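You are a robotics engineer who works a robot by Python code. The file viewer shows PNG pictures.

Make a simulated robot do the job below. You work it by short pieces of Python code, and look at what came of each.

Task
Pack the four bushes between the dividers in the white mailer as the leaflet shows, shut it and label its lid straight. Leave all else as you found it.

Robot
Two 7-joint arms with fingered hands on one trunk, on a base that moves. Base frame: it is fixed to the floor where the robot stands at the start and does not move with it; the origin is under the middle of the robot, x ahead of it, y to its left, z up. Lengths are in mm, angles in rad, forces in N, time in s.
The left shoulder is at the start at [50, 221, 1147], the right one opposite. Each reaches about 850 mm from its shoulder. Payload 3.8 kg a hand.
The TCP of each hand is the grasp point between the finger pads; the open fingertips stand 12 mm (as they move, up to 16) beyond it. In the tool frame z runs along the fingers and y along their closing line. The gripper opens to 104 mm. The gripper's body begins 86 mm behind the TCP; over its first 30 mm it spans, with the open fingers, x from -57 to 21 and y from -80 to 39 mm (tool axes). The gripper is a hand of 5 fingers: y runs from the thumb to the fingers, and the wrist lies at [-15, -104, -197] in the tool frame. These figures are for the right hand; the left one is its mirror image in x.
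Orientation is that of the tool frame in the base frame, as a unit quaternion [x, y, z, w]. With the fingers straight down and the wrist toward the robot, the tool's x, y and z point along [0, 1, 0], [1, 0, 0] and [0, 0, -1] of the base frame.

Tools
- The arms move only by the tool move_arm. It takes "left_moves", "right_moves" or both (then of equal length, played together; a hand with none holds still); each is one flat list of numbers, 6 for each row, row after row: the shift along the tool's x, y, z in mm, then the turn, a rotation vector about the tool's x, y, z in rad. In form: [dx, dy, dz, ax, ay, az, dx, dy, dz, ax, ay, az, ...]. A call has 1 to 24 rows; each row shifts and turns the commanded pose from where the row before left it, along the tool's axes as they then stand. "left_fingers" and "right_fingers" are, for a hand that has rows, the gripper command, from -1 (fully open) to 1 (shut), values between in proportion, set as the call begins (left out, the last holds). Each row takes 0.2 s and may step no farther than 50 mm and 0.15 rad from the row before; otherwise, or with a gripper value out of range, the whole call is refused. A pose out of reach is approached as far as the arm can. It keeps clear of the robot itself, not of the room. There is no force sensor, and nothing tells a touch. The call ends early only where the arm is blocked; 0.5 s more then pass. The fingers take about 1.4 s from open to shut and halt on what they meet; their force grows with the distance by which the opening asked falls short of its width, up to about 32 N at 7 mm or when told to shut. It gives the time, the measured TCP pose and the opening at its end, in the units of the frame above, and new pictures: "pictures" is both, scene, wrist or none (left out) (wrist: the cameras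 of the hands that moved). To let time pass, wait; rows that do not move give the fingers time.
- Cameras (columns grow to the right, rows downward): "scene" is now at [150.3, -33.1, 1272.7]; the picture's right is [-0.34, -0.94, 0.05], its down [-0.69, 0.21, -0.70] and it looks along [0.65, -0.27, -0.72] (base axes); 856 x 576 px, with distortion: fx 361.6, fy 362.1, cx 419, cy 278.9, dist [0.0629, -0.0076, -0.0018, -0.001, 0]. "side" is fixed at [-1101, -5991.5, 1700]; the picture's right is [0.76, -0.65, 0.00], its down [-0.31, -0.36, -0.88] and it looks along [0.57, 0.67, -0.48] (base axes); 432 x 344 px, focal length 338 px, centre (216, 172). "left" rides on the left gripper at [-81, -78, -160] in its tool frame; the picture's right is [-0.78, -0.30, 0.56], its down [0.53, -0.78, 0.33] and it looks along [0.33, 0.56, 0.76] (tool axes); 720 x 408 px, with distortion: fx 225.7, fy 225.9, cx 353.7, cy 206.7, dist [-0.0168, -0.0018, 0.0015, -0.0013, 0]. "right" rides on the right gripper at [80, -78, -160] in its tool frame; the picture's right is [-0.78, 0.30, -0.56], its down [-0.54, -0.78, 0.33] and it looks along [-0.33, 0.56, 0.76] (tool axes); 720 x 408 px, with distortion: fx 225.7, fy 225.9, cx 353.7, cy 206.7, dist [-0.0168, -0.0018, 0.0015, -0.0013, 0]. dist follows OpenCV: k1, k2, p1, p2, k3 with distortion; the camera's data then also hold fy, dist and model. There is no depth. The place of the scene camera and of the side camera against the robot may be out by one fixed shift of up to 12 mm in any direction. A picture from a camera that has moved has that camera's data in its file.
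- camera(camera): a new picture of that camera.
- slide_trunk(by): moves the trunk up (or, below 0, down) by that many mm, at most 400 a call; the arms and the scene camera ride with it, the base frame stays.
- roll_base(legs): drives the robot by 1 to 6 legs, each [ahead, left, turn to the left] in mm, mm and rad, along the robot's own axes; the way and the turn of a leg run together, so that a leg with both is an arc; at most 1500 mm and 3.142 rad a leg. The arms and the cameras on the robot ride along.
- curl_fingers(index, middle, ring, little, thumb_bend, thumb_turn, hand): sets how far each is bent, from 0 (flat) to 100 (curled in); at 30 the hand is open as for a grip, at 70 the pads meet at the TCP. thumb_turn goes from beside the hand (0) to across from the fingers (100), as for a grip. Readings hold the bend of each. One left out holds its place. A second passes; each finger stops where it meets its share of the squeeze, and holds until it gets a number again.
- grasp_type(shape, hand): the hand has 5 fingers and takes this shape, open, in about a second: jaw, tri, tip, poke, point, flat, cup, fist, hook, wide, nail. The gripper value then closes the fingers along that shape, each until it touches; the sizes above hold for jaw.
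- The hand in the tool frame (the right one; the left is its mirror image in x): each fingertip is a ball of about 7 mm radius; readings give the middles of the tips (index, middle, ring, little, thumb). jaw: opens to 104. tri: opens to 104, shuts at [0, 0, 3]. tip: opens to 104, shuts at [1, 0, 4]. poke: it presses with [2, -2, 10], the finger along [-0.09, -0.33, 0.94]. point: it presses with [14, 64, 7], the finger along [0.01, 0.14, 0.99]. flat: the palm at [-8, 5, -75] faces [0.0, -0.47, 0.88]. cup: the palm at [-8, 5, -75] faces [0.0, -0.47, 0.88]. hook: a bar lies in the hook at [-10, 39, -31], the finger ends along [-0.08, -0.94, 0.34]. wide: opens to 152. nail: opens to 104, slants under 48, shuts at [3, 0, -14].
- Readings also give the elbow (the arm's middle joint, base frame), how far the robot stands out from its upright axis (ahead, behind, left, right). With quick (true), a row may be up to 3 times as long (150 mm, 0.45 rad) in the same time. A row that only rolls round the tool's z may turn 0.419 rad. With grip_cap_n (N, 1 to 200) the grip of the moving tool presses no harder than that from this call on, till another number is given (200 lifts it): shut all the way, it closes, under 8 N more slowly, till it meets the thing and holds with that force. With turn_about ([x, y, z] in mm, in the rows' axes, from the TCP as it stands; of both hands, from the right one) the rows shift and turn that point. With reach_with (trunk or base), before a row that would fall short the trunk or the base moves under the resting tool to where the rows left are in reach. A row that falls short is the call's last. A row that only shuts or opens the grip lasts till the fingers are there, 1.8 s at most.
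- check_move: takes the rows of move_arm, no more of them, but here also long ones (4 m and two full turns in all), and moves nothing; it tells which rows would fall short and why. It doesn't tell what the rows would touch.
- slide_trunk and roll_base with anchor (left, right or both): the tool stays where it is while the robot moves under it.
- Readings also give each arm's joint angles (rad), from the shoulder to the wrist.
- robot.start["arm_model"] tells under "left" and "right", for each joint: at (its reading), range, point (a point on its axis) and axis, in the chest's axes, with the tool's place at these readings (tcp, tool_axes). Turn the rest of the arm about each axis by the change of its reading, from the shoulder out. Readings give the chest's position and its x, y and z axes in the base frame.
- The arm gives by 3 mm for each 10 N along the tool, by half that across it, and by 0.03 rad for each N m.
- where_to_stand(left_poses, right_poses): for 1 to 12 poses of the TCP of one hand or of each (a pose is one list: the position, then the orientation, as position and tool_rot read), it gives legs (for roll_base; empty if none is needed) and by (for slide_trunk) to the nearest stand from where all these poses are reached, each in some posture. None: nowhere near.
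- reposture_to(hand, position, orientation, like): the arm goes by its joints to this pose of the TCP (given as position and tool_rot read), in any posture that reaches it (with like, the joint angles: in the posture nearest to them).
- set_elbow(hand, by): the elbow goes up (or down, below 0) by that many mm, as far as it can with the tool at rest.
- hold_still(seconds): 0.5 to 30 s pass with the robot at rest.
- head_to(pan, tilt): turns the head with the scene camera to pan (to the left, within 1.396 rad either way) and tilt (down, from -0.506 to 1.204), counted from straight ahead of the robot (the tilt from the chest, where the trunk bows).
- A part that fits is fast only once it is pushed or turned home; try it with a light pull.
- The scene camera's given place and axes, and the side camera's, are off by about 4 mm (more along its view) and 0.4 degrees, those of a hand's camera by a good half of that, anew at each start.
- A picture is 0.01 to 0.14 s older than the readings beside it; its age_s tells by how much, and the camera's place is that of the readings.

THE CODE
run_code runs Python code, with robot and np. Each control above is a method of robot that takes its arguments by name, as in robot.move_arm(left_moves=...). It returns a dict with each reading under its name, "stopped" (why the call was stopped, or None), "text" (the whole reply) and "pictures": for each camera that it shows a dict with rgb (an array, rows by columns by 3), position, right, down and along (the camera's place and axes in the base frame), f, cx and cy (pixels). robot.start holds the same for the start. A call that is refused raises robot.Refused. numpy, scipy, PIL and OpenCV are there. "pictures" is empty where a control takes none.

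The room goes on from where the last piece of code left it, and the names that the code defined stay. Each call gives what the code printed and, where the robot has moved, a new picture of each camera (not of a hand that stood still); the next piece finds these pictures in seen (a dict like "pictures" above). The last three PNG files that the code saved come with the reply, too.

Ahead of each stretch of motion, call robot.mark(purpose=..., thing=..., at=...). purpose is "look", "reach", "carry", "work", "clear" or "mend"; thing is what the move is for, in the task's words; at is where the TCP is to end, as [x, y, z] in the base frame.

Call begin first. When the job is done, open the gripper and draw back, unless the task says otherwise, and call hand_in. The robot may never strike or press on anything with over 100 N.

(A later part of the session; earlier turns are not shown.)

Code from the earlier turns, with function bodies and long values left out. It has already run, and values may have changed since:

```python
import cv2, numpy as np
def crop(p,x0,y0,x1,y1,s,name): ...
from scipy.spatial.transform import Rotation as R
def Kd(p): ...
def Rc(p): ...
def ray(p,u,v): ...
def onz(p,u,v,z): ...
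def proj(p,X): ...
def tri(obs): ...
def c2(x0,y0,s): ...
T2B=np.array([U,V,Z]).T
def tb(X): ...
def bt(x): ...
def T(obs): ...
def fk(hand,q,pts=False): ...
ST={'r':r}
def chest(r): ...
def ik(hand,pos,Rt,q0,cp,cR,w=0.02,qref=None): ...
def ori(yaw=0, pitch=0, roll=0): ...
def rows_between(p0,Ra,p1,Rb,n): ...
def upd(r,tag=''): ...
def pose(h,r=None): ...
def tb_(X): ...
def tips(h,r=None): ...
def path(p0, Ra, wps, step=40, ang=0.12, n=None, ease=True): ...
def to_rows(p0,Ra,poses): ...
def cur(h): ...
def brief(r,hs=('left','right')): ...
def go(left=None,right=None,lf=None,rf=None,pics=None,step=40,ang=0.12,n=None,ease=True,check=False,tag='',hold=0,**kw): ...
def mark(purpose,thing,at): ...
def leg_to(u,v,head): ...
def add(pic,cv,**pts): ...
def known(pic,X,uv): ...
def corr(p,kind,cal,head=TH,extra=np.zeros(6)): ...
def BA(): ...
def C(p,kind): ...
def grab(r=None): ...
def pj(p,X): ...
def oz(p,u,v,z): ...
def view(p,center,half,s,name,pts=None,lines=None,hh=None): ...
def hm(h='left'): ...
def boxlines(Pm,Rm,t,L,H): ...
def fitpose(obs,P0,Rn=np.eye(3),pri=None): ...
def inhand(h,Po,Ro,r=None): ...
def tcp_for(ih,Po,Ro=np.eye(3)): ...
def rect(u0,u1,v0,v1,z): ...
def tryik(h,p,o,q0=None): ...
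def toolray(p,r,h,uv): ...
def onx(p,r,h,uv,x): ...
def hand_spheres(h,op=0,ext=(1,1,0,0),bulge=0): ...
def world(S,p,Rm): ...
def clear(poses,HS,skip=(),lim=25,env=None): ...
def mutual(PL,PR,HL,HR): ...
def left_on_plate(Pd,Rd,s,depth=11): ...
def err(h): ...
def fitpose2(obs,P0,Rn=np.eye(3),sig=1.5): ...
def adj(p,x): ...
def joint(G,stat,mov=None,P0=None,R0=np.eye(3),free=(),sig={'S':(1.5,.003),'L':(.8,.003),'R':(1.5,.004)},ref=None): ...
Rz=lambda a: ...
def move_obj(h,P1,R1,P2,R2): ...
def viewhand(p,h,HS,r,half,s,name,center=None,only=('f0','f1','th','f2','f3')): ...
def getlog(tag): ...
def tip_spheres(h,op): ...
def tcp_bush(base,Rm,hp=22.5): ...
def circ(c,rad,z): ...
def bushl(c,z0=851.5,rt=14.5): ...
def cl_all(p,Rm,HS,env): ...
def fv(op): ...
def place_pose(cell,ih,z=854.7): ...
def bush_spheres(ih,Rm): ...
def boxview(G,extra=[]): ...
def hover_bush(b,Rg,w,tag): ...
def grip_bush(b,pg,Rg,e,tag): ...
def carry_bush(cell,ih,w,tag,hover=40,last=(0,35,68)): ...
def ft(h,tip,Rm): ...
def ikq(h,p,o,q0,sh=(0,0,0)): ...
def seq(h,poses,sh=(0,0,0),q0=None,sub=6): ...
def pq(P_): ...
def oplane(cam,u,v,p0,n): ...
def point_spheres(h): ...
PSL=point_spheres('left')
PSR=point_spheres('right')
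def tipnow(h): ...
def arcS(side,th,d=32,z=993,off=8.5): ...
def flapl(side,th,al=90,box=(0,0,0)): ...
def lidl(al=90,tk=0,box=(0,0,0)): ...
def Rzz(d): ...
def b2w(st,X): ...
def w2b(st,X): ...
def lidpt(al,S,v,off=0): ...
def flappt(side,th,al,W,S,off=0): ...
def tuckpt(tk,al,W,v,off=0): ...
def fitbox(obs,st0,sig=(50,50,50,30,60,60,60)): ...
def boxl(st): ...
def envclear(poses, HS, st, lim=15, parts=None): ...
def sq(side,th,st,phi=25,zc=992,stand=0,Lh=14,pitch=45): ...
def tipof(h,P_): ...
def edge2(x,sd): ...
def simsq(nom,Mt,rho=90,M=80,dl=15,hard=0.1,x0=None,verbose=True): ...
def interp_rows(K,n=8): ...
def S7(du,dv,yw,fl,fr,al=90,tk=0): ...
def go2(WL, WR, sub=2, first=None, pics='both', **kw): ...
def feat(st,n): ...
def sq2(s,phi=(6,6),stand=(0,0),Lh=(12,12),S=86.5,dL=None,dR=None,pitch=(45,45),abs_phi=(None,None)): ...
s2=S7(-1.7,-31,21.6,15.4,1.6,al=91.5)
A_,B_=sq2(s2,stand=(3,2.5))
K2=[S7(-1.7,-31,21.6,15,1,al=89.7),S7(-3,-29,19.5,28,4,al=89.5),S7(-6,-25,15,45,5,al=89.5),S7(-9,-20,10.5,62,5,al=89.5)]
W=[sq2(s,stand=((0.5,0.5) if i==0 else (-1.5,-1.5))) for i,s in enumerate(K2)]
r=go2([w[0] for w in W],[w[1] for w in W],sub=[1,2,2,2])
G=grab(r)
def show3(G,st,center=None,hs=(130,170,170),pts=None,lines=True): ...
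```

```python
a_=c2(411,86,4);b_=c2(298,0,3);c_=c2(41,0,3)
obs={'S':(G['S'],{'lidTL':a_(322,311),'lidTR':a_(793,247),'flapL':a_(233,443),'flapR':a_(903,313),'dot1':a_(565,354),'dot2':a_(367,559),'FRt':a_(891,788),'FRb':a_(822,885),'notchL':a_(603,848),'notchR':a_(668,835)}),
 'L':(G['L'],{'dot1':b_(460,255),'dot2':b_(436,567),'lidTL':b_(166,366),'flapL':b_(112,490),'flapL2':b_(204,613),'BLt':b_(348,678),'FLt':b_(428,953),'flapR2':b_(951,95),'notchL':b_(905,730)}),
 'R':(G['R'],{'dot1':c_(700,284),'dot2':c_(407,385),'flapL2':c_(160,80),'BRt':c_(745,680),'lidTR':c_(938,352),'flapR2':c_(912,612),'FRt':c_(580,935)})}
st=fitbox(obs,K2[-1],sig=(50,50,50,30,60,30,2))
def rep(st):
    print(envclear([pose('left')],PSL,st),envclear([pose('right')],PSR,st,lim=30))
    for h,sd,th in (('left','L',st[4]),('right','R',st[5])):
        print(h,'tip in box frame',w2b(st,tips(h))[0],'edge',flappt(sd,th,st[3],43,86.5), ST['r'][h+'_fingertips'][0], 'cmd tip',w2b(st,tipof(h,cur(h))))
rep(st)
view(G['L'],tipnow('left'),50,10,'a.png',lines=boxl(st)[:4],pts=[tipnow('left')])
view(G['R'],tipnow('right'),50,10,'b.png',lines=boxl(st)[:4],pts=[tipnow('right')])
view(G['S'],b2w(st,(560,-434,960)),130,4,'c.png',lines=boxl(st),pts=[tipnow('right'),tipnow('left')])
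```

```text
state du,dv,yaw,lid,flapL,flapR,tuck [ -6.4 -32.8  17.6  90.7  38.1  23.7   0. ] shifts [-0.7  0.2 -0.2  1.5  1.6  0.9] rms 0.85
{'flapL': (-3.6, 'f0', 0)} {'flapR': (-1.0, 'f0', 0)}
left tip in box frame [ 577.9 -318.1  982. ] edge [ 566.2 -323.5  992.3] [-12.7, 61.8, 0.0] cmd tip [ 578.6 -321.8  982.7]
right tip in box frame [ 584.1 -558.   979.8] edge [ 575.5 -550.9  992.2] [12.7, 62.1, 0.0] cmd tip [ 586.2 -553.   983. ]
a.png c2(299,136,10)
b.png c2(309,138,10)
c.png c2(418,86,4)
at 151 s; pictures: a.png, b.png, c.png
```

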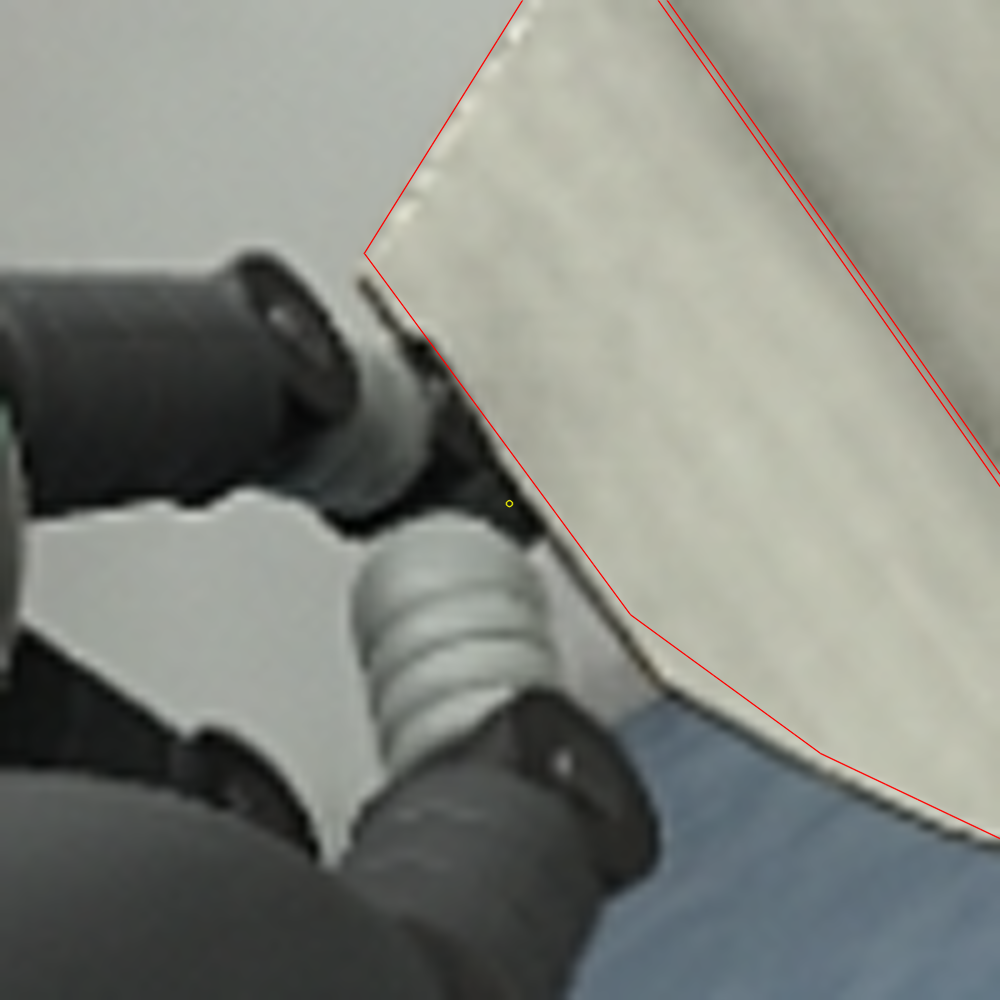

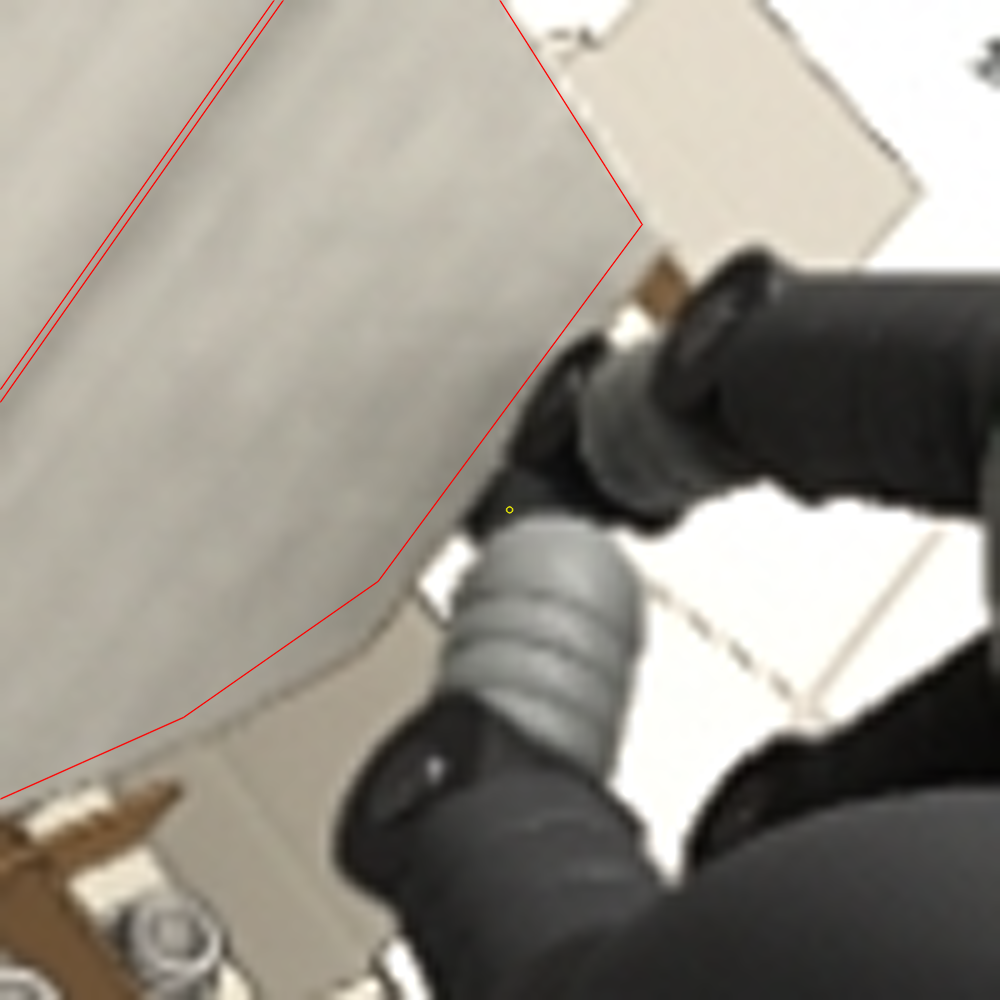

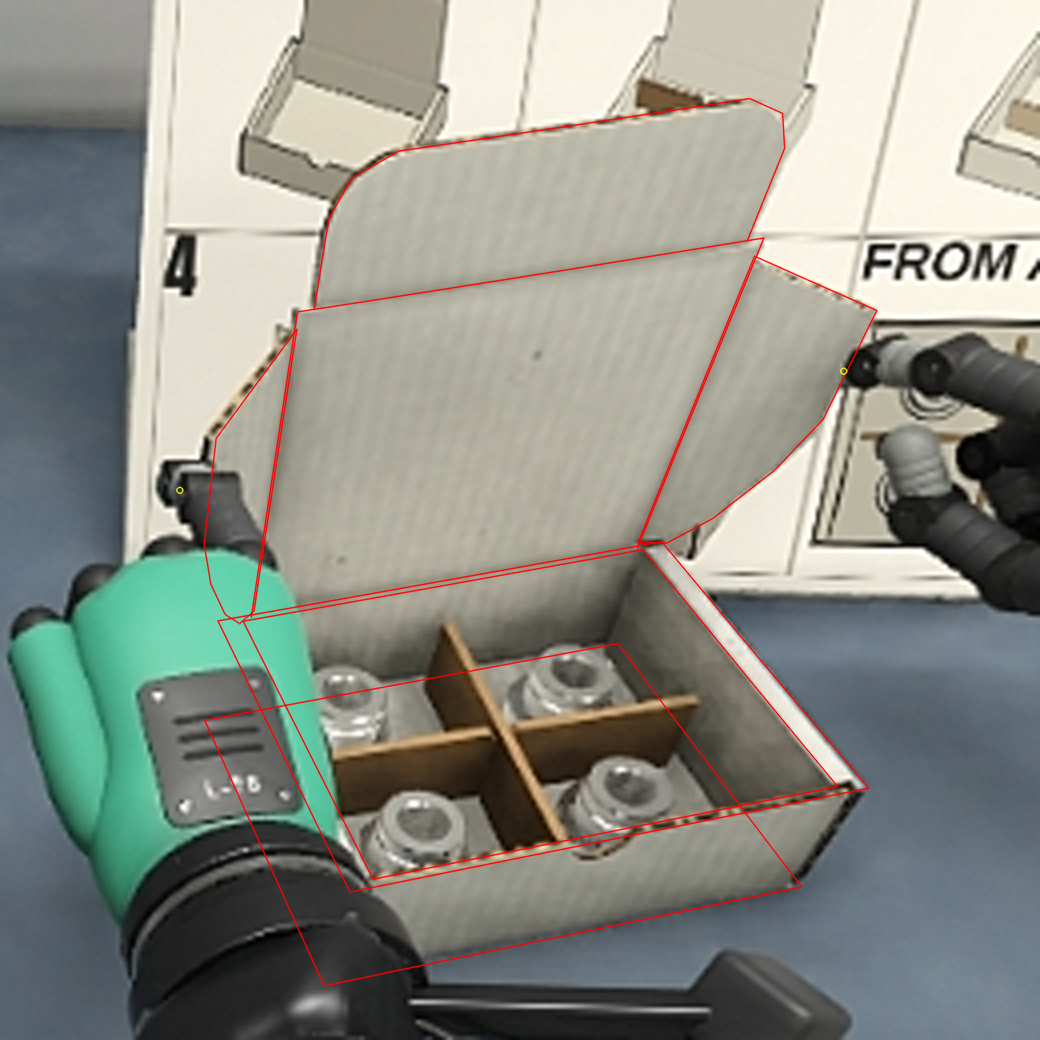

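```python
n0=sq2(st,Lh=(12,9));OFF=[]
for h,P_ in zip(('left','right'),n0):
    OFF.append(Rzz(-st[2])@(tipof(h,cur(h))-tipof(h,P_)));print(h,OFF[-1],np.degrees(R.from_matrix(cur(h)[1]@P_[1].T).as_rotvec()))
def sq3(s,**kw):
    o=sq2(s,Lh=(12,9),**kw);return [(p+Rzz(s[2])@OFF[i],Rm) for i,(p,Rm) in enumerate(o)]
K3=[(S7(-9,-29,13.5,51,42,al=90),6),(S7(-13,-24,9,65,61,al=90),9),(S7(-17,-19,4.5,79,78,al=90),15),(S7(-20,-15,1,92,92,al=90),22)]
W=[sq3(s,phi=(f,f)) for s,f in K3]
for (a,b),(s,f) in zip(W,K3): print(tipof('left',a),tipof('right',b),envclear([a],PSL,s),envclear([b],PSR,s),mutual([a],[b],PSL,PSR))
mark('work','side flaps of the lid',W[-1][0][0])
r=go2([w[0] for w in W],[w[1] for w in W],sub=2)
G=grab(r);print(tipnow('left'),tipnow('right'))
show3(G,K3[-1][0])
```

```text
left [-0.1 -6.  -0.7] [-0.   0.  -0.5]
right [ 0.5  5.  -2.5] [ 0.  -0.  -0.5]
[ 536.1 -350.8  982.3] [ 589.4 -561.2  982.8] {'flapL': (-6.2, 'f0', 0)} {'flapR': (-4.6, 'f0', 0)} (57.3, 'cam', 'cam', 0)
[ 537.4 -357.9  982.3] [ 567.2 -551.3  982.8] {'flapL': (-6.2, 'f0', 0)} {'flapR': (-4.7, 'f0', 0)} (60.8, 'cam', 'cam', 0)
[ 539.  -365.7  982.3] [ 550.6 -538.1  982.8] {'flapL': (-5.6, 'f0', 0)} {'flapR': (-4.3, 'f0', 0)} (87.8, 'cam', 'cam', 0)
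[ 538.9 -370.4  982.3] [ 539.4 -528.3  982.8] {'flapL': (-5.1, 'tip', 0)} {'flapR': (-4.5, 'tip', 0)} (131.3, 'cam', 'cam', 0)
left t 154.2 [ 502.1 -341.6  937.9] gap 0.0 bend [29.0, 100.0, 100.0, 100.0, 99.0, 87.0] elbow [169.  36. 926.] q [ 0.6  0.6 -1.   2.2 -0.4 -0.9  1.1]  err [-0.1 -0.1 -0. ] 0.009
right t 154.2 [ 502.1 -557.5  934.3] gap 96.1 bend [29.0, 100.0, 100.0, 100.0, 99.0, 87.0] elbow [   9. -782.  966.] q [-0.2  0.9  0.1  2.3  0.7 -0.3  0.2]  err [-0.6  1.6 -2.3] 0.006
[ 539.2 -369.4  982.6] [ 537.  -526.6  977.6]
a.png c2(412,92,4)
b.png c2(253,0,3)
c.png c2(117,0,3)
at 154 s; pictures: scene, right, left, side, a.png, b.png, c.png
```

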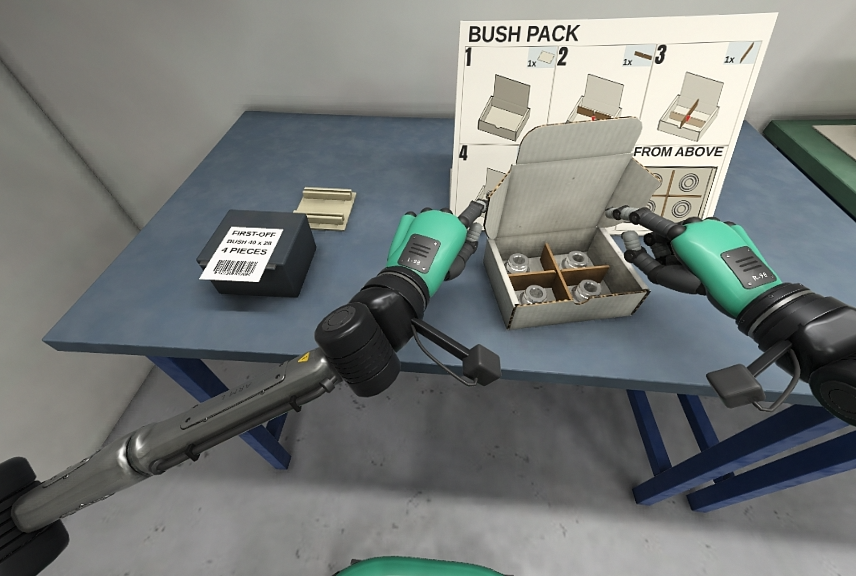

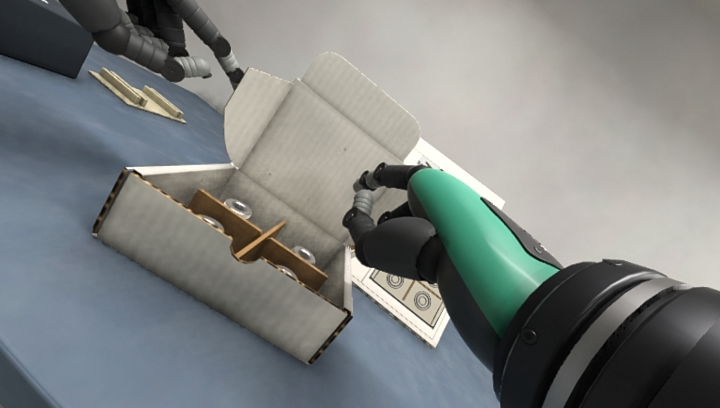

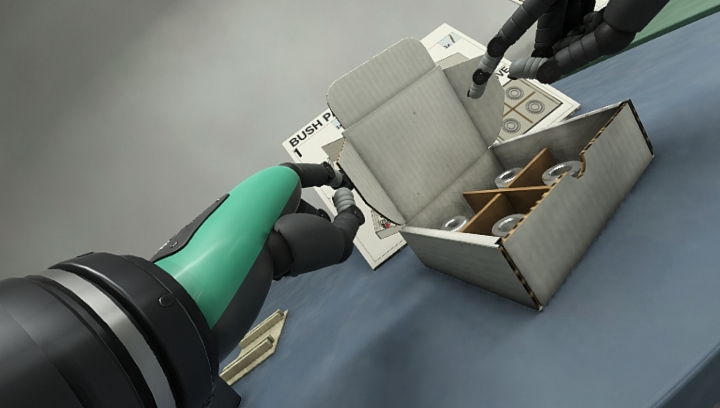

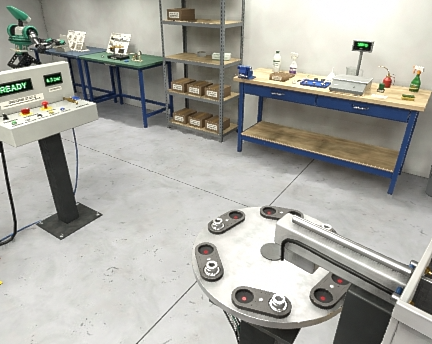

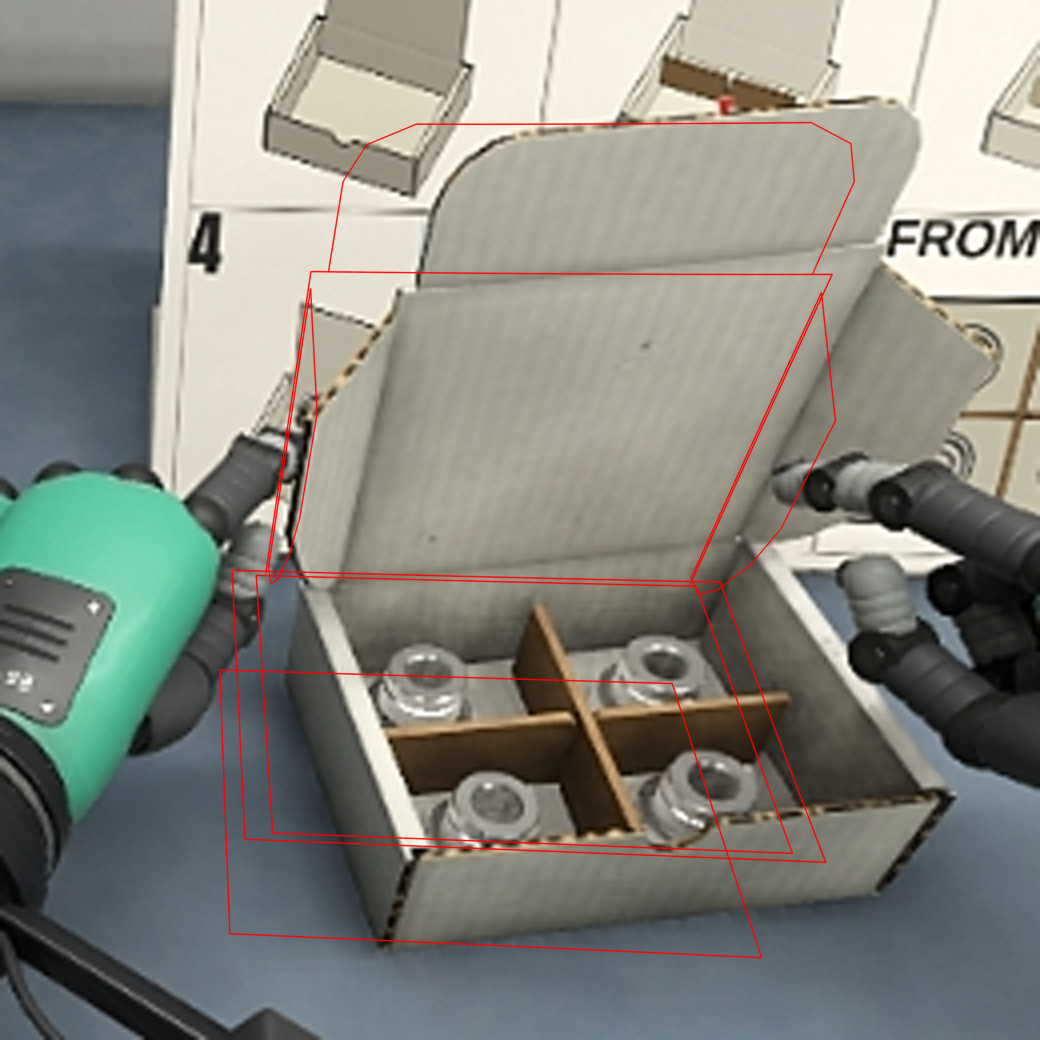

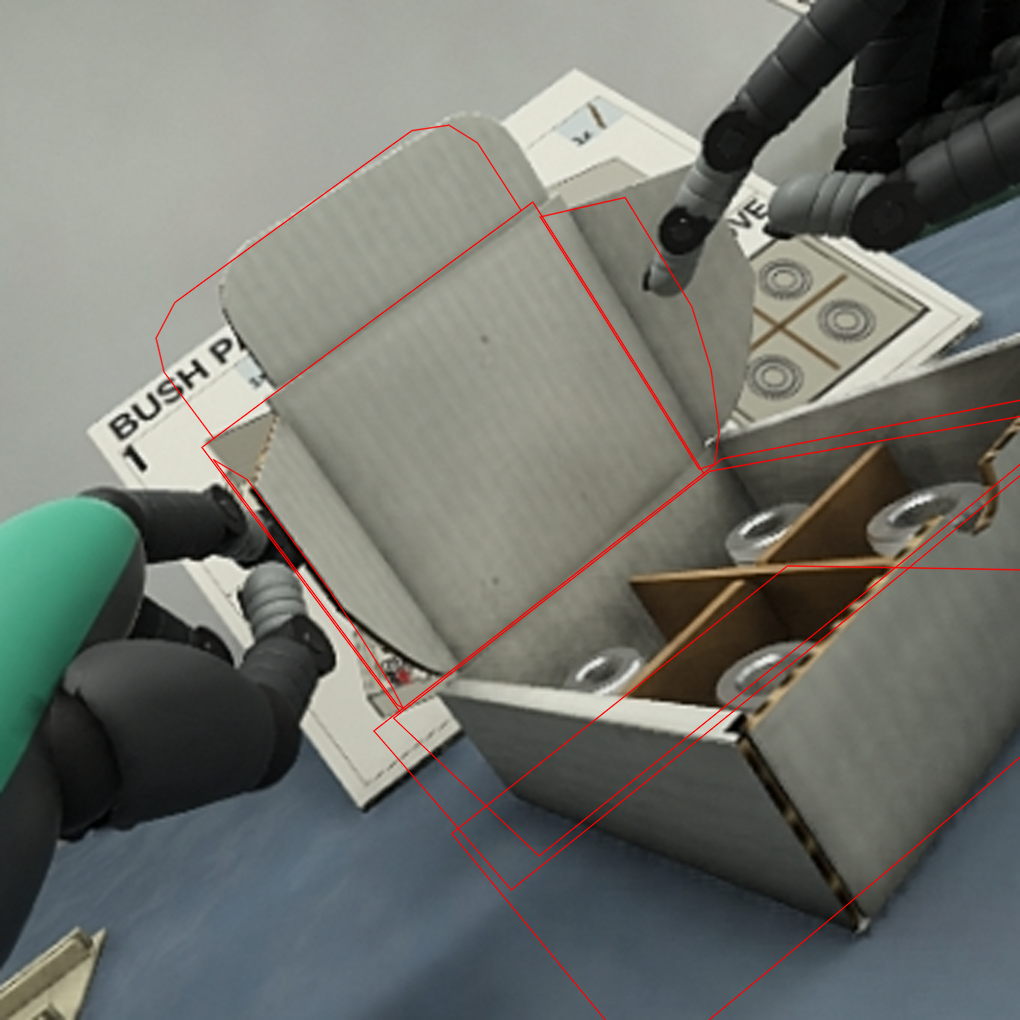

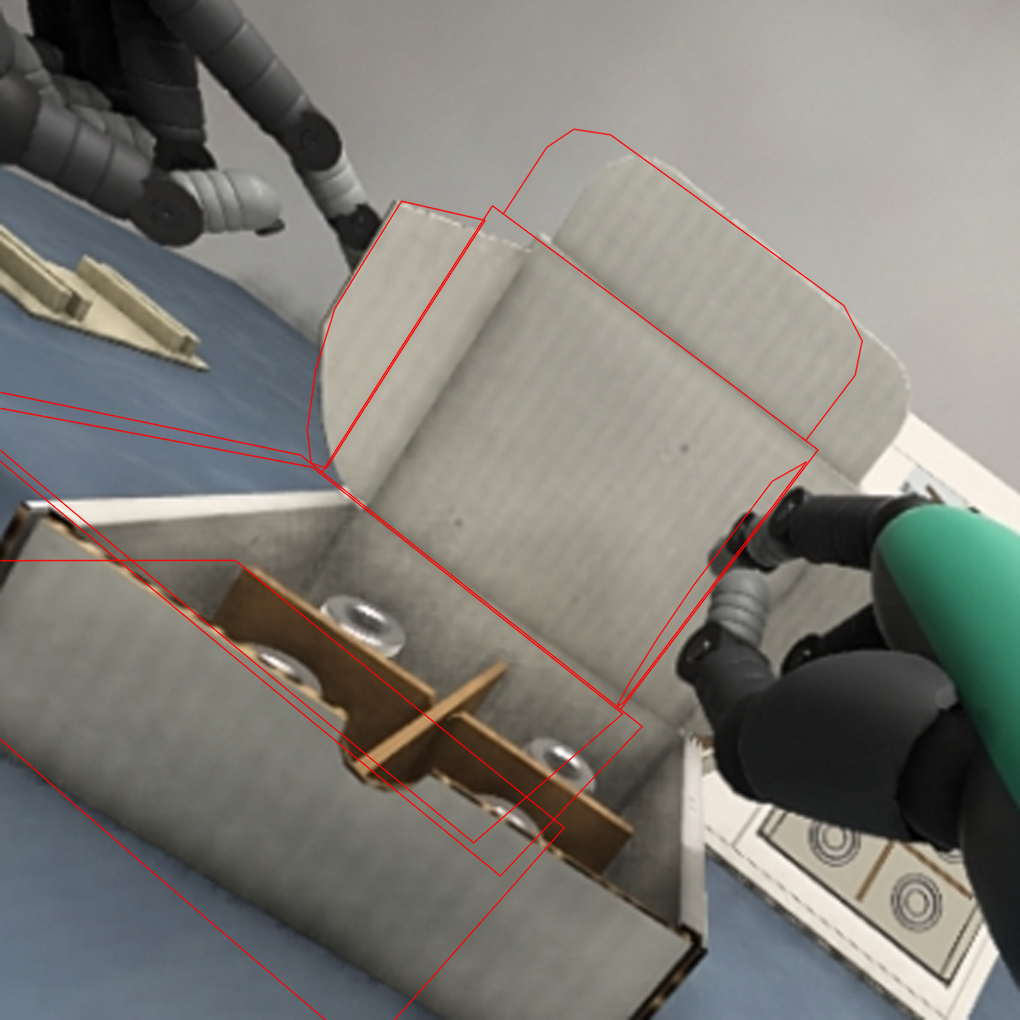

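```python
a_=c2(412,92,4);b_=c2(253,0,3);c_=c2(117,0,3)
obs={'S':(G['S'],{'lidTL':a_(399,291),'lidTR':a_(889,243),'flapL':a_(309,415),'flapR':a_(997,355),'dot1':a_(646,345),'dot2':a_(432,539),'FRt':a_(955,795),'FRb':a_(880,893),'FLt':a_(411,853),'FLb':a_(380,947),'notchR':a_(718,822),'BLt':a_(303,591),'BLb':a_(287,683)}),
 'L':(G['L'],{'dot1':b_(485,339),'dot2':b_(495,581),'lidTR':b_(560,196),'flapL':b_(250,487),'flapL2':b_(338,608),'BLt':b_(438,689),'FLt':b_(736,737),'FLb':b_(858,928),'flapR2':b_(752,268)}),
 'R':(G['R'],{'dot1':c_(684,449),'dot2':c_(458,522),'flapL':c_(395,201),'flapL2':c_(321,325),'lidTL':c_(541,232),'FRt':c_(706,950),'FLt':c_(24,505),'BRt':c_(699,737)})}
st=fitbox(obs,S7(-3,-50,15,35,30),sig=(50,50,50,30,60,60,2))
rep(st);print('corners',[feat(st,n).round(1) for n in ('FLb','FRb','BLb','BRb')])
for nm_,p,z in [('BL',(424,668),882.5),('BR',(663,660),882.5),('FL',(496,799),882.5),('FR',(715,778),882.5),('longL',(388,735),890.5),('longR',(788,698),890.5),('shortFar',(538,607),890.5),('shortNear',(641,833),890.5)]:
    print(nm_,w2b(st,oz(G['S'],*a_(*p),z)))
show3(G,st)
view(G['S'],b2w(st,(528,-434,890)),62,9,'d.png')
```

```text
state du,dv,yaw,lid,flapL,flapR,tuck [-10.2 -52.7  12.7  88.2  39.8  51.8  -0. ] shifts [-0.8 -0.7  0.8  0.5  0.7  0.3] rms 0.75
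{'flapL': (-2.3, 'f0', 0)} {}
left tip in box frame [ 574.5 -324.2  982.6] edge [ 561.5 -324.3  991.1] [-13.1, 63.1, 0.1] cmd tip [ 574.  -325.1  982.3]
right tip in box frame [ 537.9 -477.1  977.6] edge [ 555.2 -538.1  990.9] [14.5, 61.9, 0.4] cmd tip [ 539.8 -479.2  982.8]
corners [array([ 437.3, -414.1,  852.2]), array([ 474.5, -585.8,  852.2]), array([ 561.7, -385. ,  851.5]), array([ 600.8, -559.4,  851.5])]
BL [ 567.8 -386.4  882.5]
BR [ 557.6 -474.9  882.5]
FL [ 502.7 -390.5  882.5]
FR [ 500.2 -467.9  882.5]
longL [ 530.6 -359.4  890.5]
longR [ 525.5 -503.8  890.5]
shortFar [ 584.9 -435.1  890.5]
shortNear [ 475.5 -428.   890.5]
a.png c2(436,88,4)
b.png c2(273,0,3)
c.png c2(143,4,3)
d.png c2(498,209,9)
at 154 s; pictures: b.png, c.png, d.png
```

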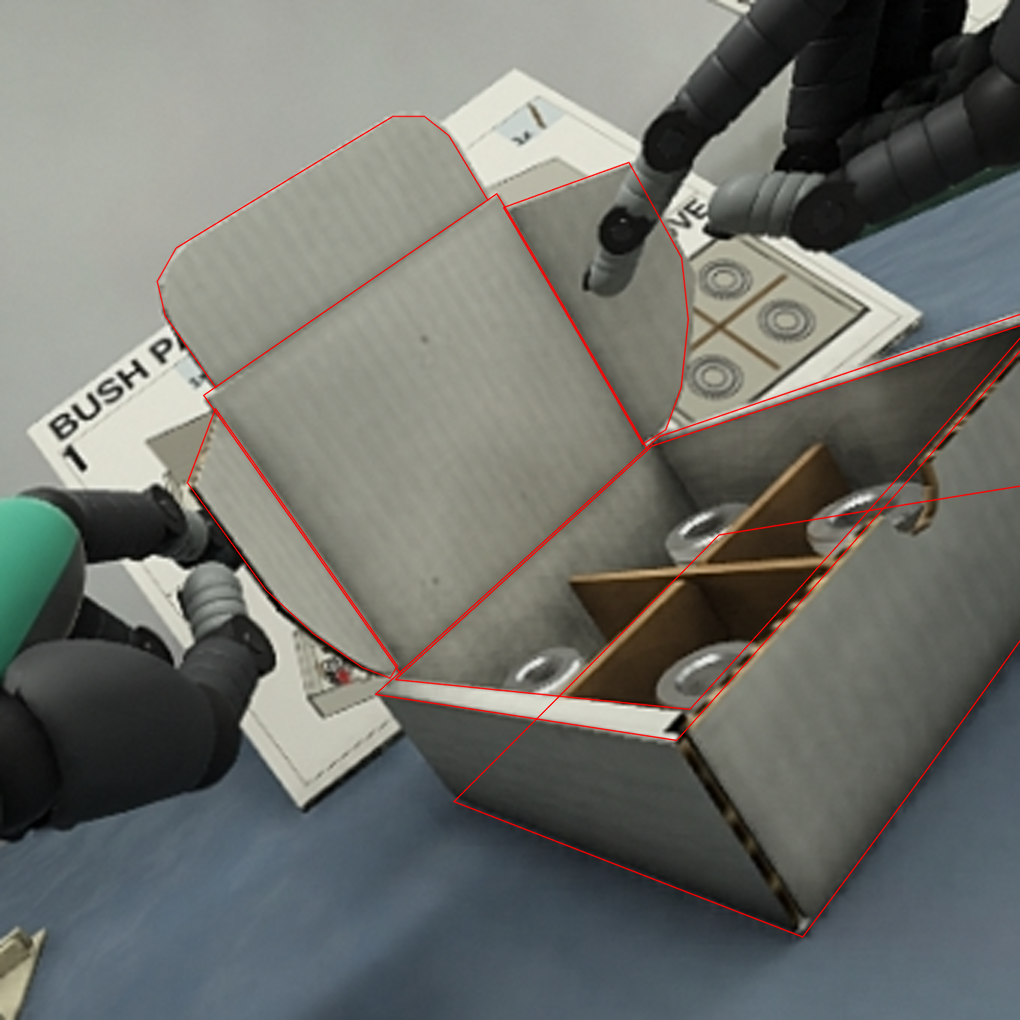

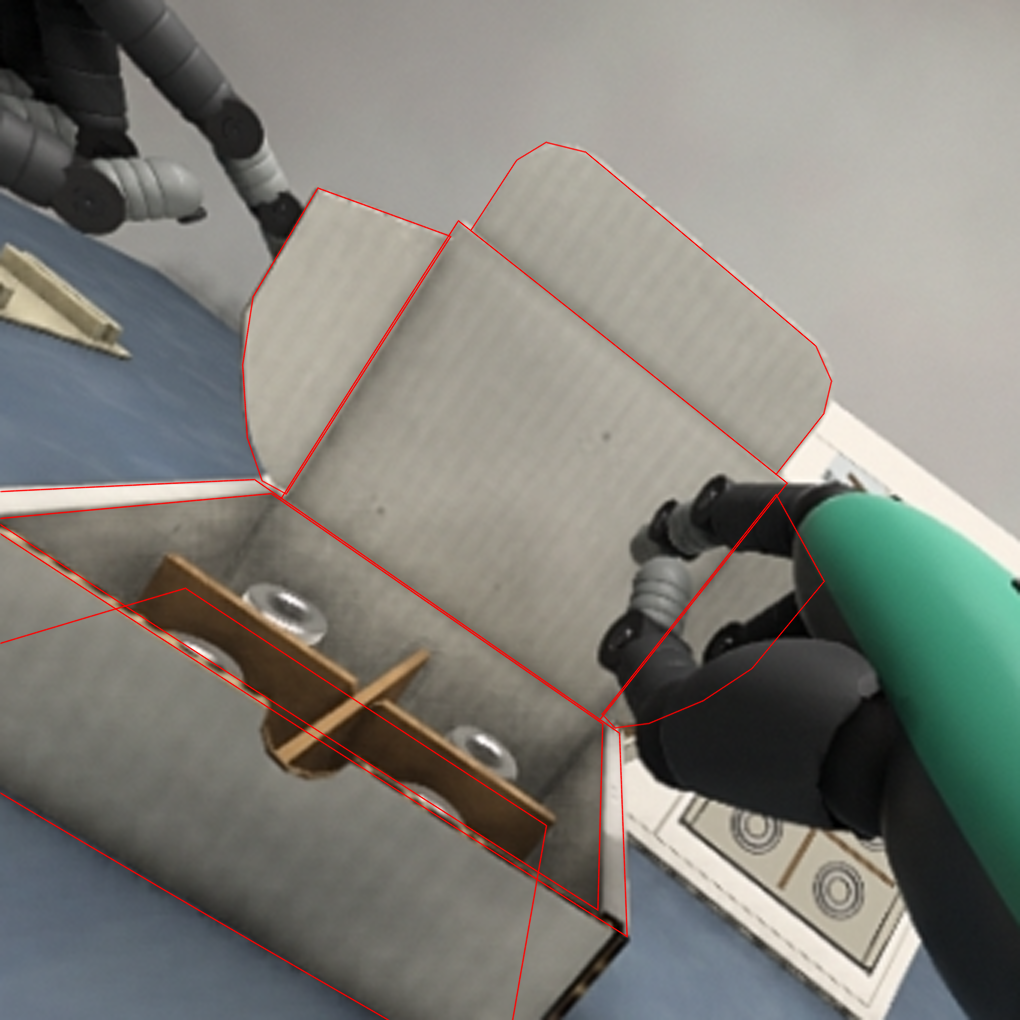

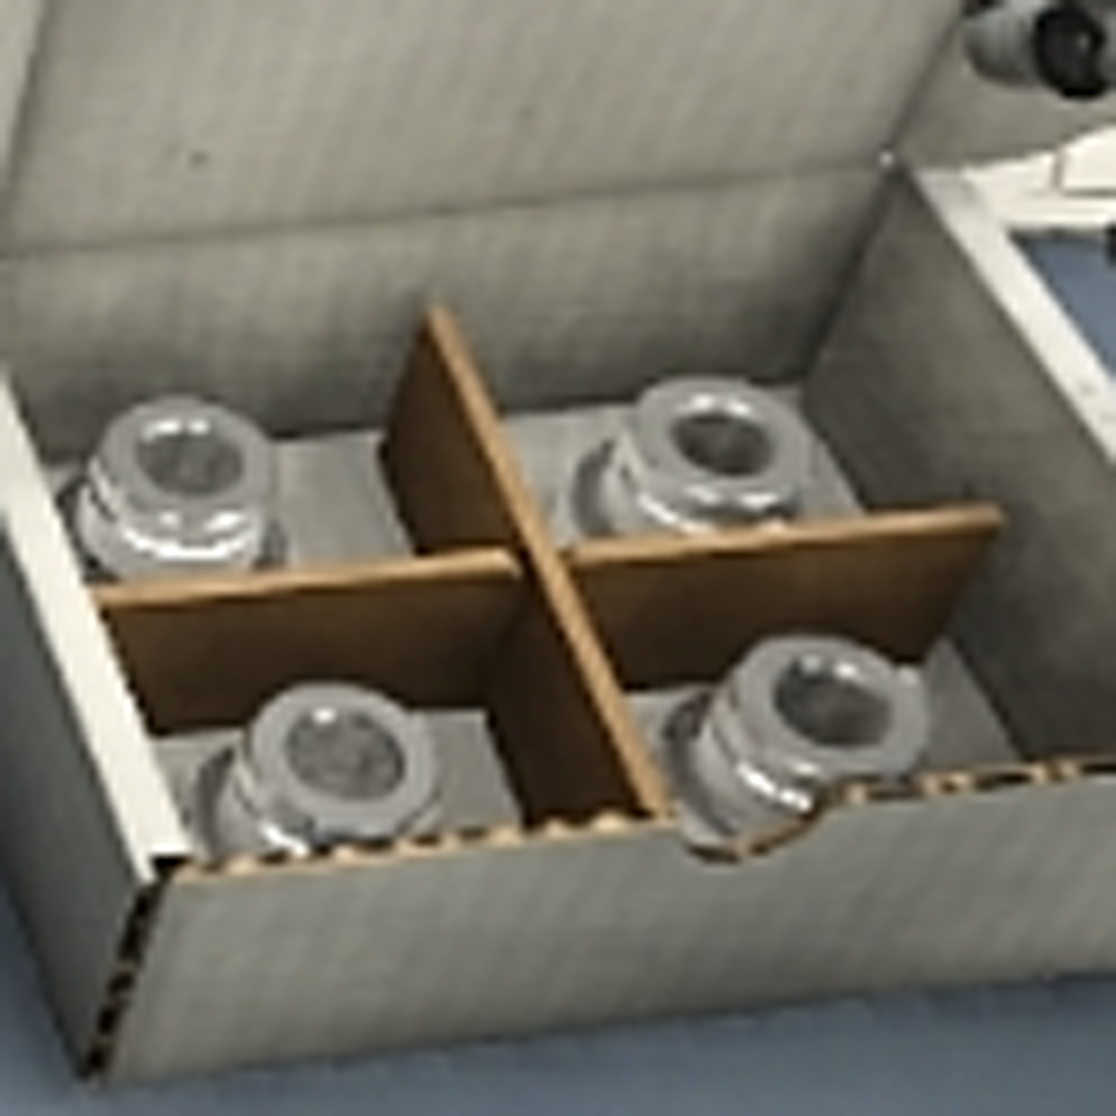

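```python
DV=[b2w(st,np.array(L_,float)) for L_ in ([[528.8,-360.3,854.5],[528.8,-360.3,890.5],[528.8,-507.3,890.5],[528.8,-507.3,854.5]],[[472.3,-433.8,854.5],[472.3,-433.8,890.5],[585.3,-433.8,890.5],[585.3,-433.8,854.5]])]
RIM=boxl(st)[-1:]
view(G['R'],b2w(st,(528,-425,890)),85,7,'a.png',lines=DV+RIM,hh=70)
view(G['L'],b2w(st,(528,-440,890)),90,6,'b.png',lines=DV+RIM,hh=70)
view(G['S'],b2w(st,(528,-434,890)),62,9,'c.png',lines=DV+RIM,hh=45)
```

```text
a.png c2(173,160,7)
b.png c2(417,115,6)
c.png c2(498,226,9)
at 154 s; pictures: a.png, b.png, c.png
```

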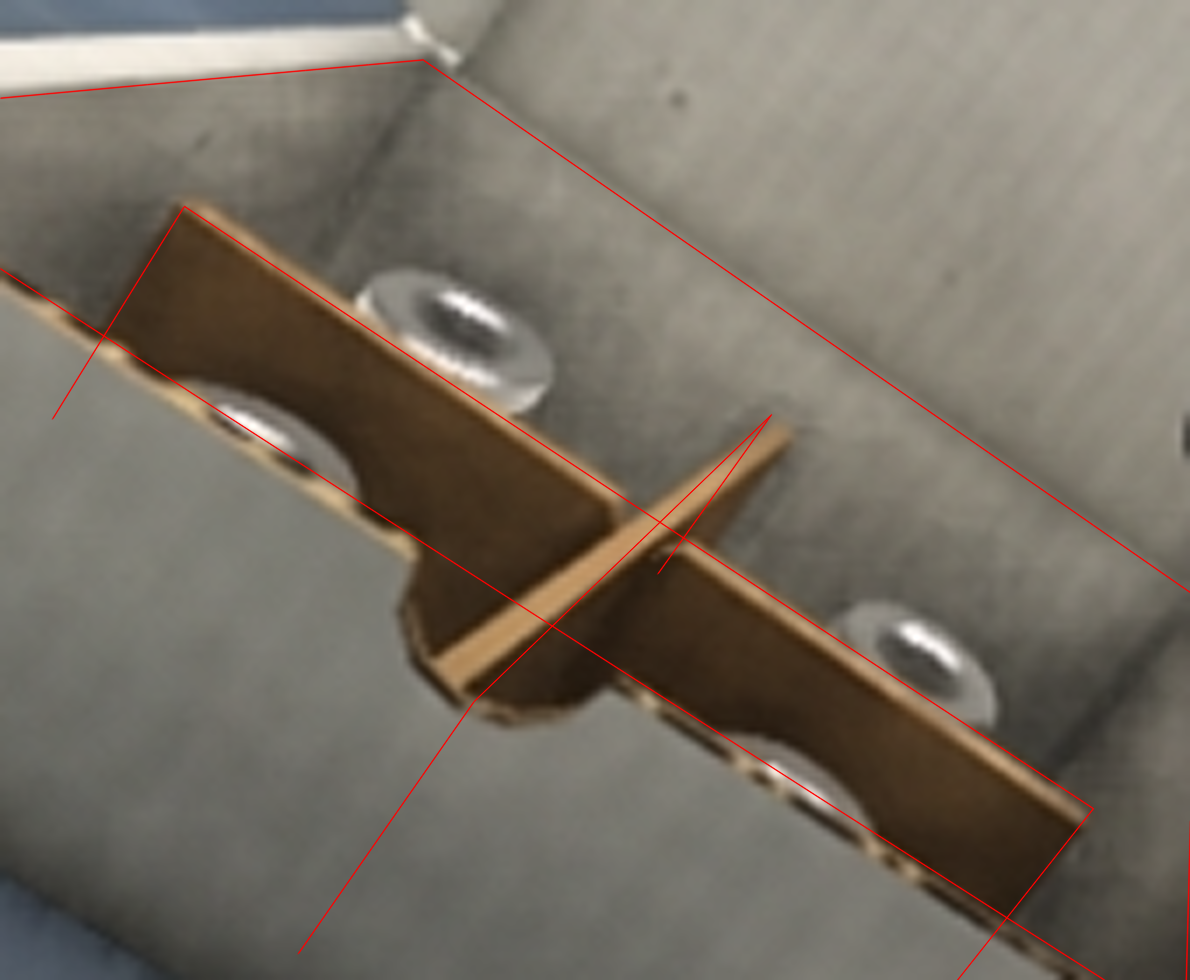

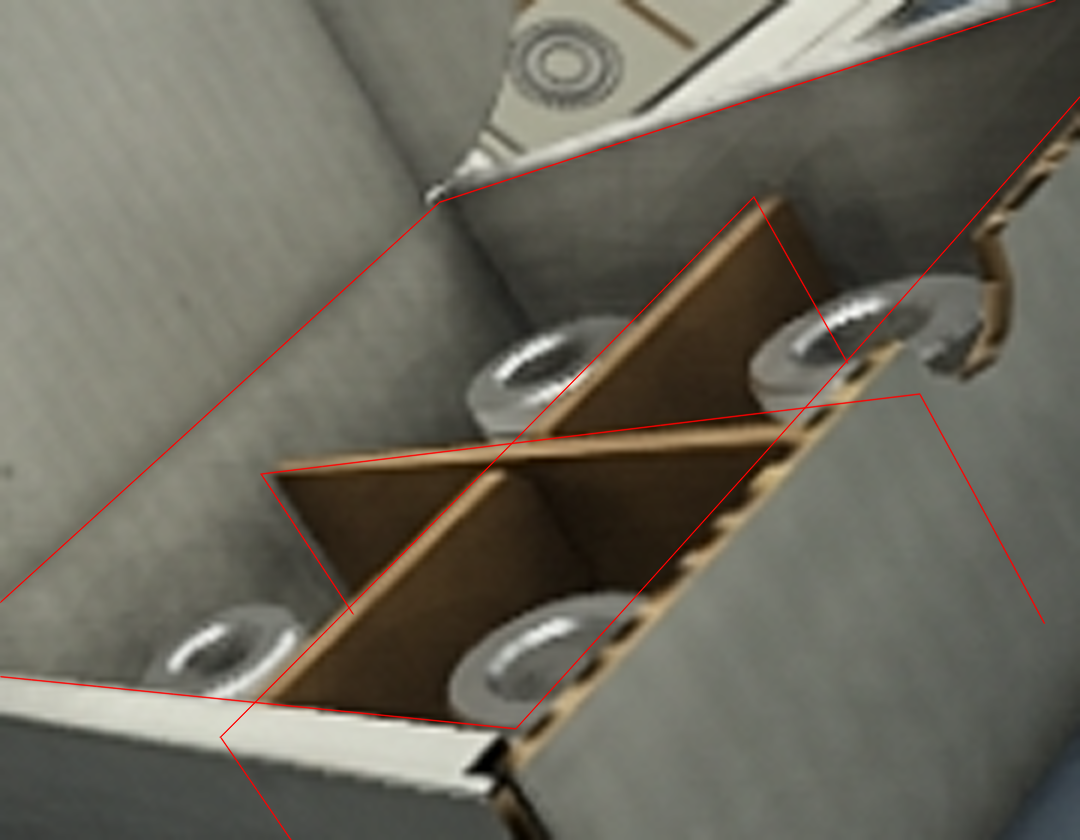

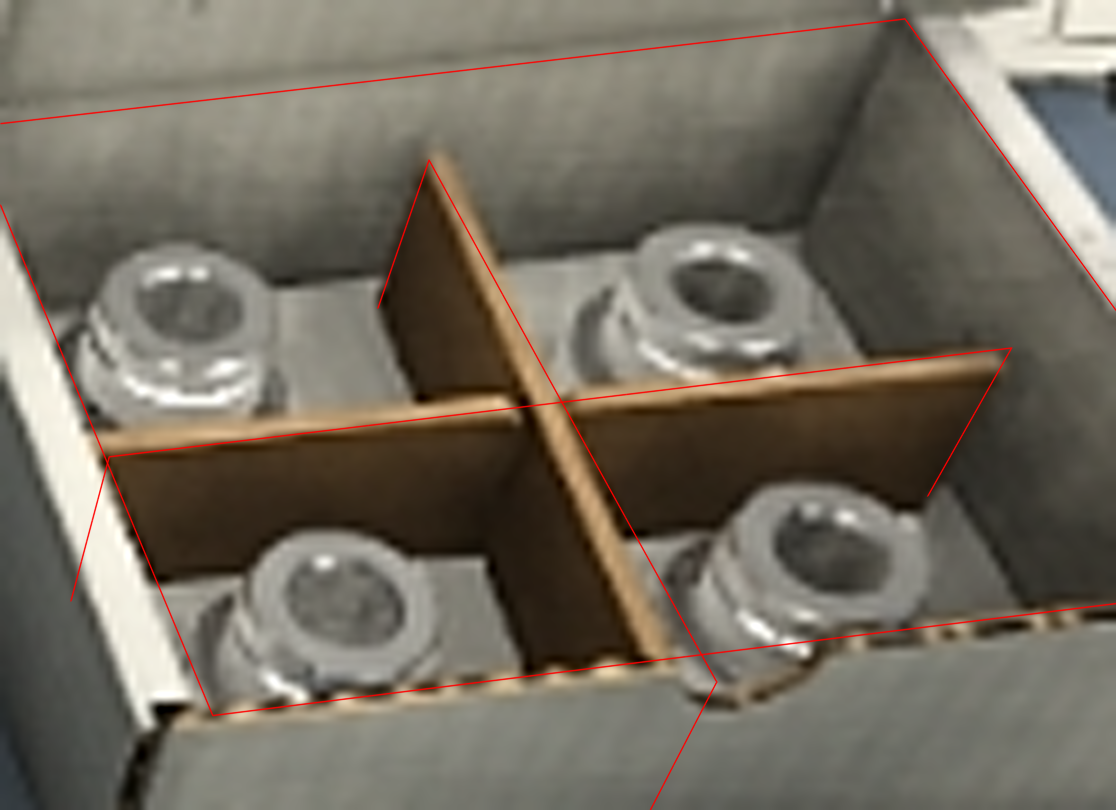

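```python
def withs(st,**k):
    s=np.array(st,float).copy()
    for n,v in k.items(): s[['du','dv','yw','al','fl','fr','tk'].index(n)]=v
    return s
st=withs(st,tk=0);st_a=st.copy()
def pushT(s,W,pitch,extra=0,yaw=-25,v=-434):
    Rm=ori(s[2]+yaw,pitch);off=8.5
    for _ in range(4):
        P_=ft('left',b2w(s,tuckpt(s[6],s[3],W,v,off)),Rm);c=envclear([P_],PSL,s).get('tuck',(0,))[0]
        if c<-0.8: off+=-c-0.5
    return ft('left',b2w(s,tuckpt(s[6],s[3],W,v,off+extra)),Rm)
def backR(s,S,pitch=62,gap=0,yaw=15,v=-436): return ft('right',b2w(s,lidpt(s[3],S,v,-8.8-gap)),ori(s[2]+yaw,pitch))
KT=[(0,88.2,38,18,112,0),(20,88,38,22,112,0),(42,88,38,26,111,0),(66,88.5,36,30,105,0),(90,90,34,33,97,0),(108,92,32.5,35,78,14),(125,94,31,35,66,34),(141,95,30,35,62,50)]
WT=[]
for tk,al,W_,pt,S_,gp in KT:
    s=withs(st,tk=tk,al=al);a=pushT(s,W_,pt);b=backR(s,S_,gap=gp,pitch=62 if tk<100 else 62-(tk-90)*0.3);WT.append((a,b,s))
    print(tk,tipof('left',a),envclear([a],PSL,s),tipof('right',b),envclear([b],PSR,s),mutual([a],[b],PSL,PSR))
A0=pushT(st,38,18,extra=3);B0=backR(st,112,gap=1.5)
WL=[ft('left',b2w(st,(572,-312,1000)),ori(-21,42)),ft('left',b2w(st,(575,-335,1062)),ori(-18,32)),ft('left',b2w(st,(600,-385,1096)),ori(-14,22)),ft('left',b2w(st,(606,-430,1088)),A0[1]),A0]
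WR=[B0]
N=11;PL=path(*cur('left'),WL,n=N,step=25);PR=path(*cur('right'),WR,n=N)
for k in range(N): print(k,w2b(st,tipof('left',PL[k])).round(),envclear([PL[k]],PSL,st),envclear([PR[k]],PSR,st))
print(mutual(PL,PR,PSL,PSR))
go2(PL+[w[0] for w in WT[1:]],PR+[w[1] for w in WT[1:]],sub=1,check=True);
```

```text
0 [ 586.3 -471.4 1068.8] {'tuck': (-0.8, 'f0', 0)} [ 568.5 -477.5 1017.2] {'lid': (0.3, 'tip', 0), 'tuck': (7.2, 'tip', 0)} (41.1, 'tip', 'tip', 0)
20 [ 569.6 -475.2 1068.8] {'tuck': (-0.7, 'f0', 0)} [ 568.1 -477.5 1017.1] {'lid': (0.3, 'tip', 0), 'tuck': (7.2, 'tip', 0)} (34.9, 'tip', 'f0', 0)
42 [ 556.  -478.2 1063.7] {'tuck': (0.4, 'tip', 0)} [ 568.1 -477.5 1016.1] {'lid': (0.1, 'tip', 0), 'tuck': (8.1, 'tip', 0)} (26.5, 'tip', 'f0', 0)
66 [ 547.6 -480.1 1052.1] {'tuck': (0.4, 'tip', 0)} [ 569.2 -477.3 1010.2] {'lid': (0.1, 'tip', 0), 'tuck': (13.1, 'f0', 0)} (19.5, 'tip', 'f0', 0)
90 [ 546.9 -480.3 1039. ] {'tuck': (0.7, 'tip', 0)} [ 571.9 -476.7 1002.5] {'lid': (0.3, 'tip', 0), 'tuck': (6.8, 'f0', 0)} (14.2, 'tip', 'f0', 0)
108 [ 551.5 -479.2 1029.6] {'tuck': (0.5, 'tip', 0)} [ 560.9 -479.2  984.2] {'lid': (14.2, 'tip', 0), 'tuck': (13.2, 'f0', 0)} (23.1, 'tip', 'f0', 0)
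125 [ 558.4 -477.7 1021.5] {'tuck': (0.6, 'tip', 0)} [ 543.3 -483.1  974.3] {} (21.8, 'th', 'f0', 0)
141 [ 564.4 -476.3 1014.3] {'tuck': (0.8, 'tip', 0)} [ 528.6 -486.4  972.4] {} (17.5, 'th', 'f0', 0)
0 [ 572. -315.  992.] {'flapL': (5.3, 'f0', 0)} {}
1 [ 573. -313. 1010.] {'flapL': (7.9, 'tip', 0)} {}
2 [ 574. -319. 1031.] {} {}
3 [ 575. -329. 1051.] {} {}
4 [ 576. -339. 1067.] {} {}
5 [ 584. -354. 1084.] {'tuck': (11.7, 'tip', 0)} {}
6 [ 595. -373. 1095.] {'tuck': (13.2, 'tip', 0)} {'lid': (14.7, 'tip', 0)}
7 [ 602. -394. 1095.] {} {'lid': (10.8, 'tip', 0)}
8 [ 606. -421. 1091.] {} {'lid': (7.2, 'tip', 0), 'tuck': (15.0, 'tip', 0)}
9 [ 604. -433. 1082.] {'tuck': (10.1, 'tip', 0)} {'lid': (3.3, 'tip', 0), 'tuck': (10.2, 'tip', 0)}
10 [ 601. -434. 1069.] {'tuck': (1.6, 'f0', 0)} {'lid': (1.8, 'tip', 0), 'tuck': (8.1, 'tip', 0)}
(42.5, 'th', 'f0', 10)
every row is in reach
left fingertips at the last pose, as now bent (base frame): [[674.0, -301.0, 1015.0], [583.0, -284.0, 1022.0], [576.0, -270.0, 1025.0], [573.0, -258.0, 1028.0], [633.0, -309.0, 1019.0]]
right fingertips at the last pose, as now bent (base frame): [[640.0, -323.0, 969.0], [592.0, -402.0, 958.0], [598.0, -417.0, 960.0], [604.0, -428.0, 963.0], [607.0, -349.0, 965.0]]
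at 154 s; pictures: scene, side
```

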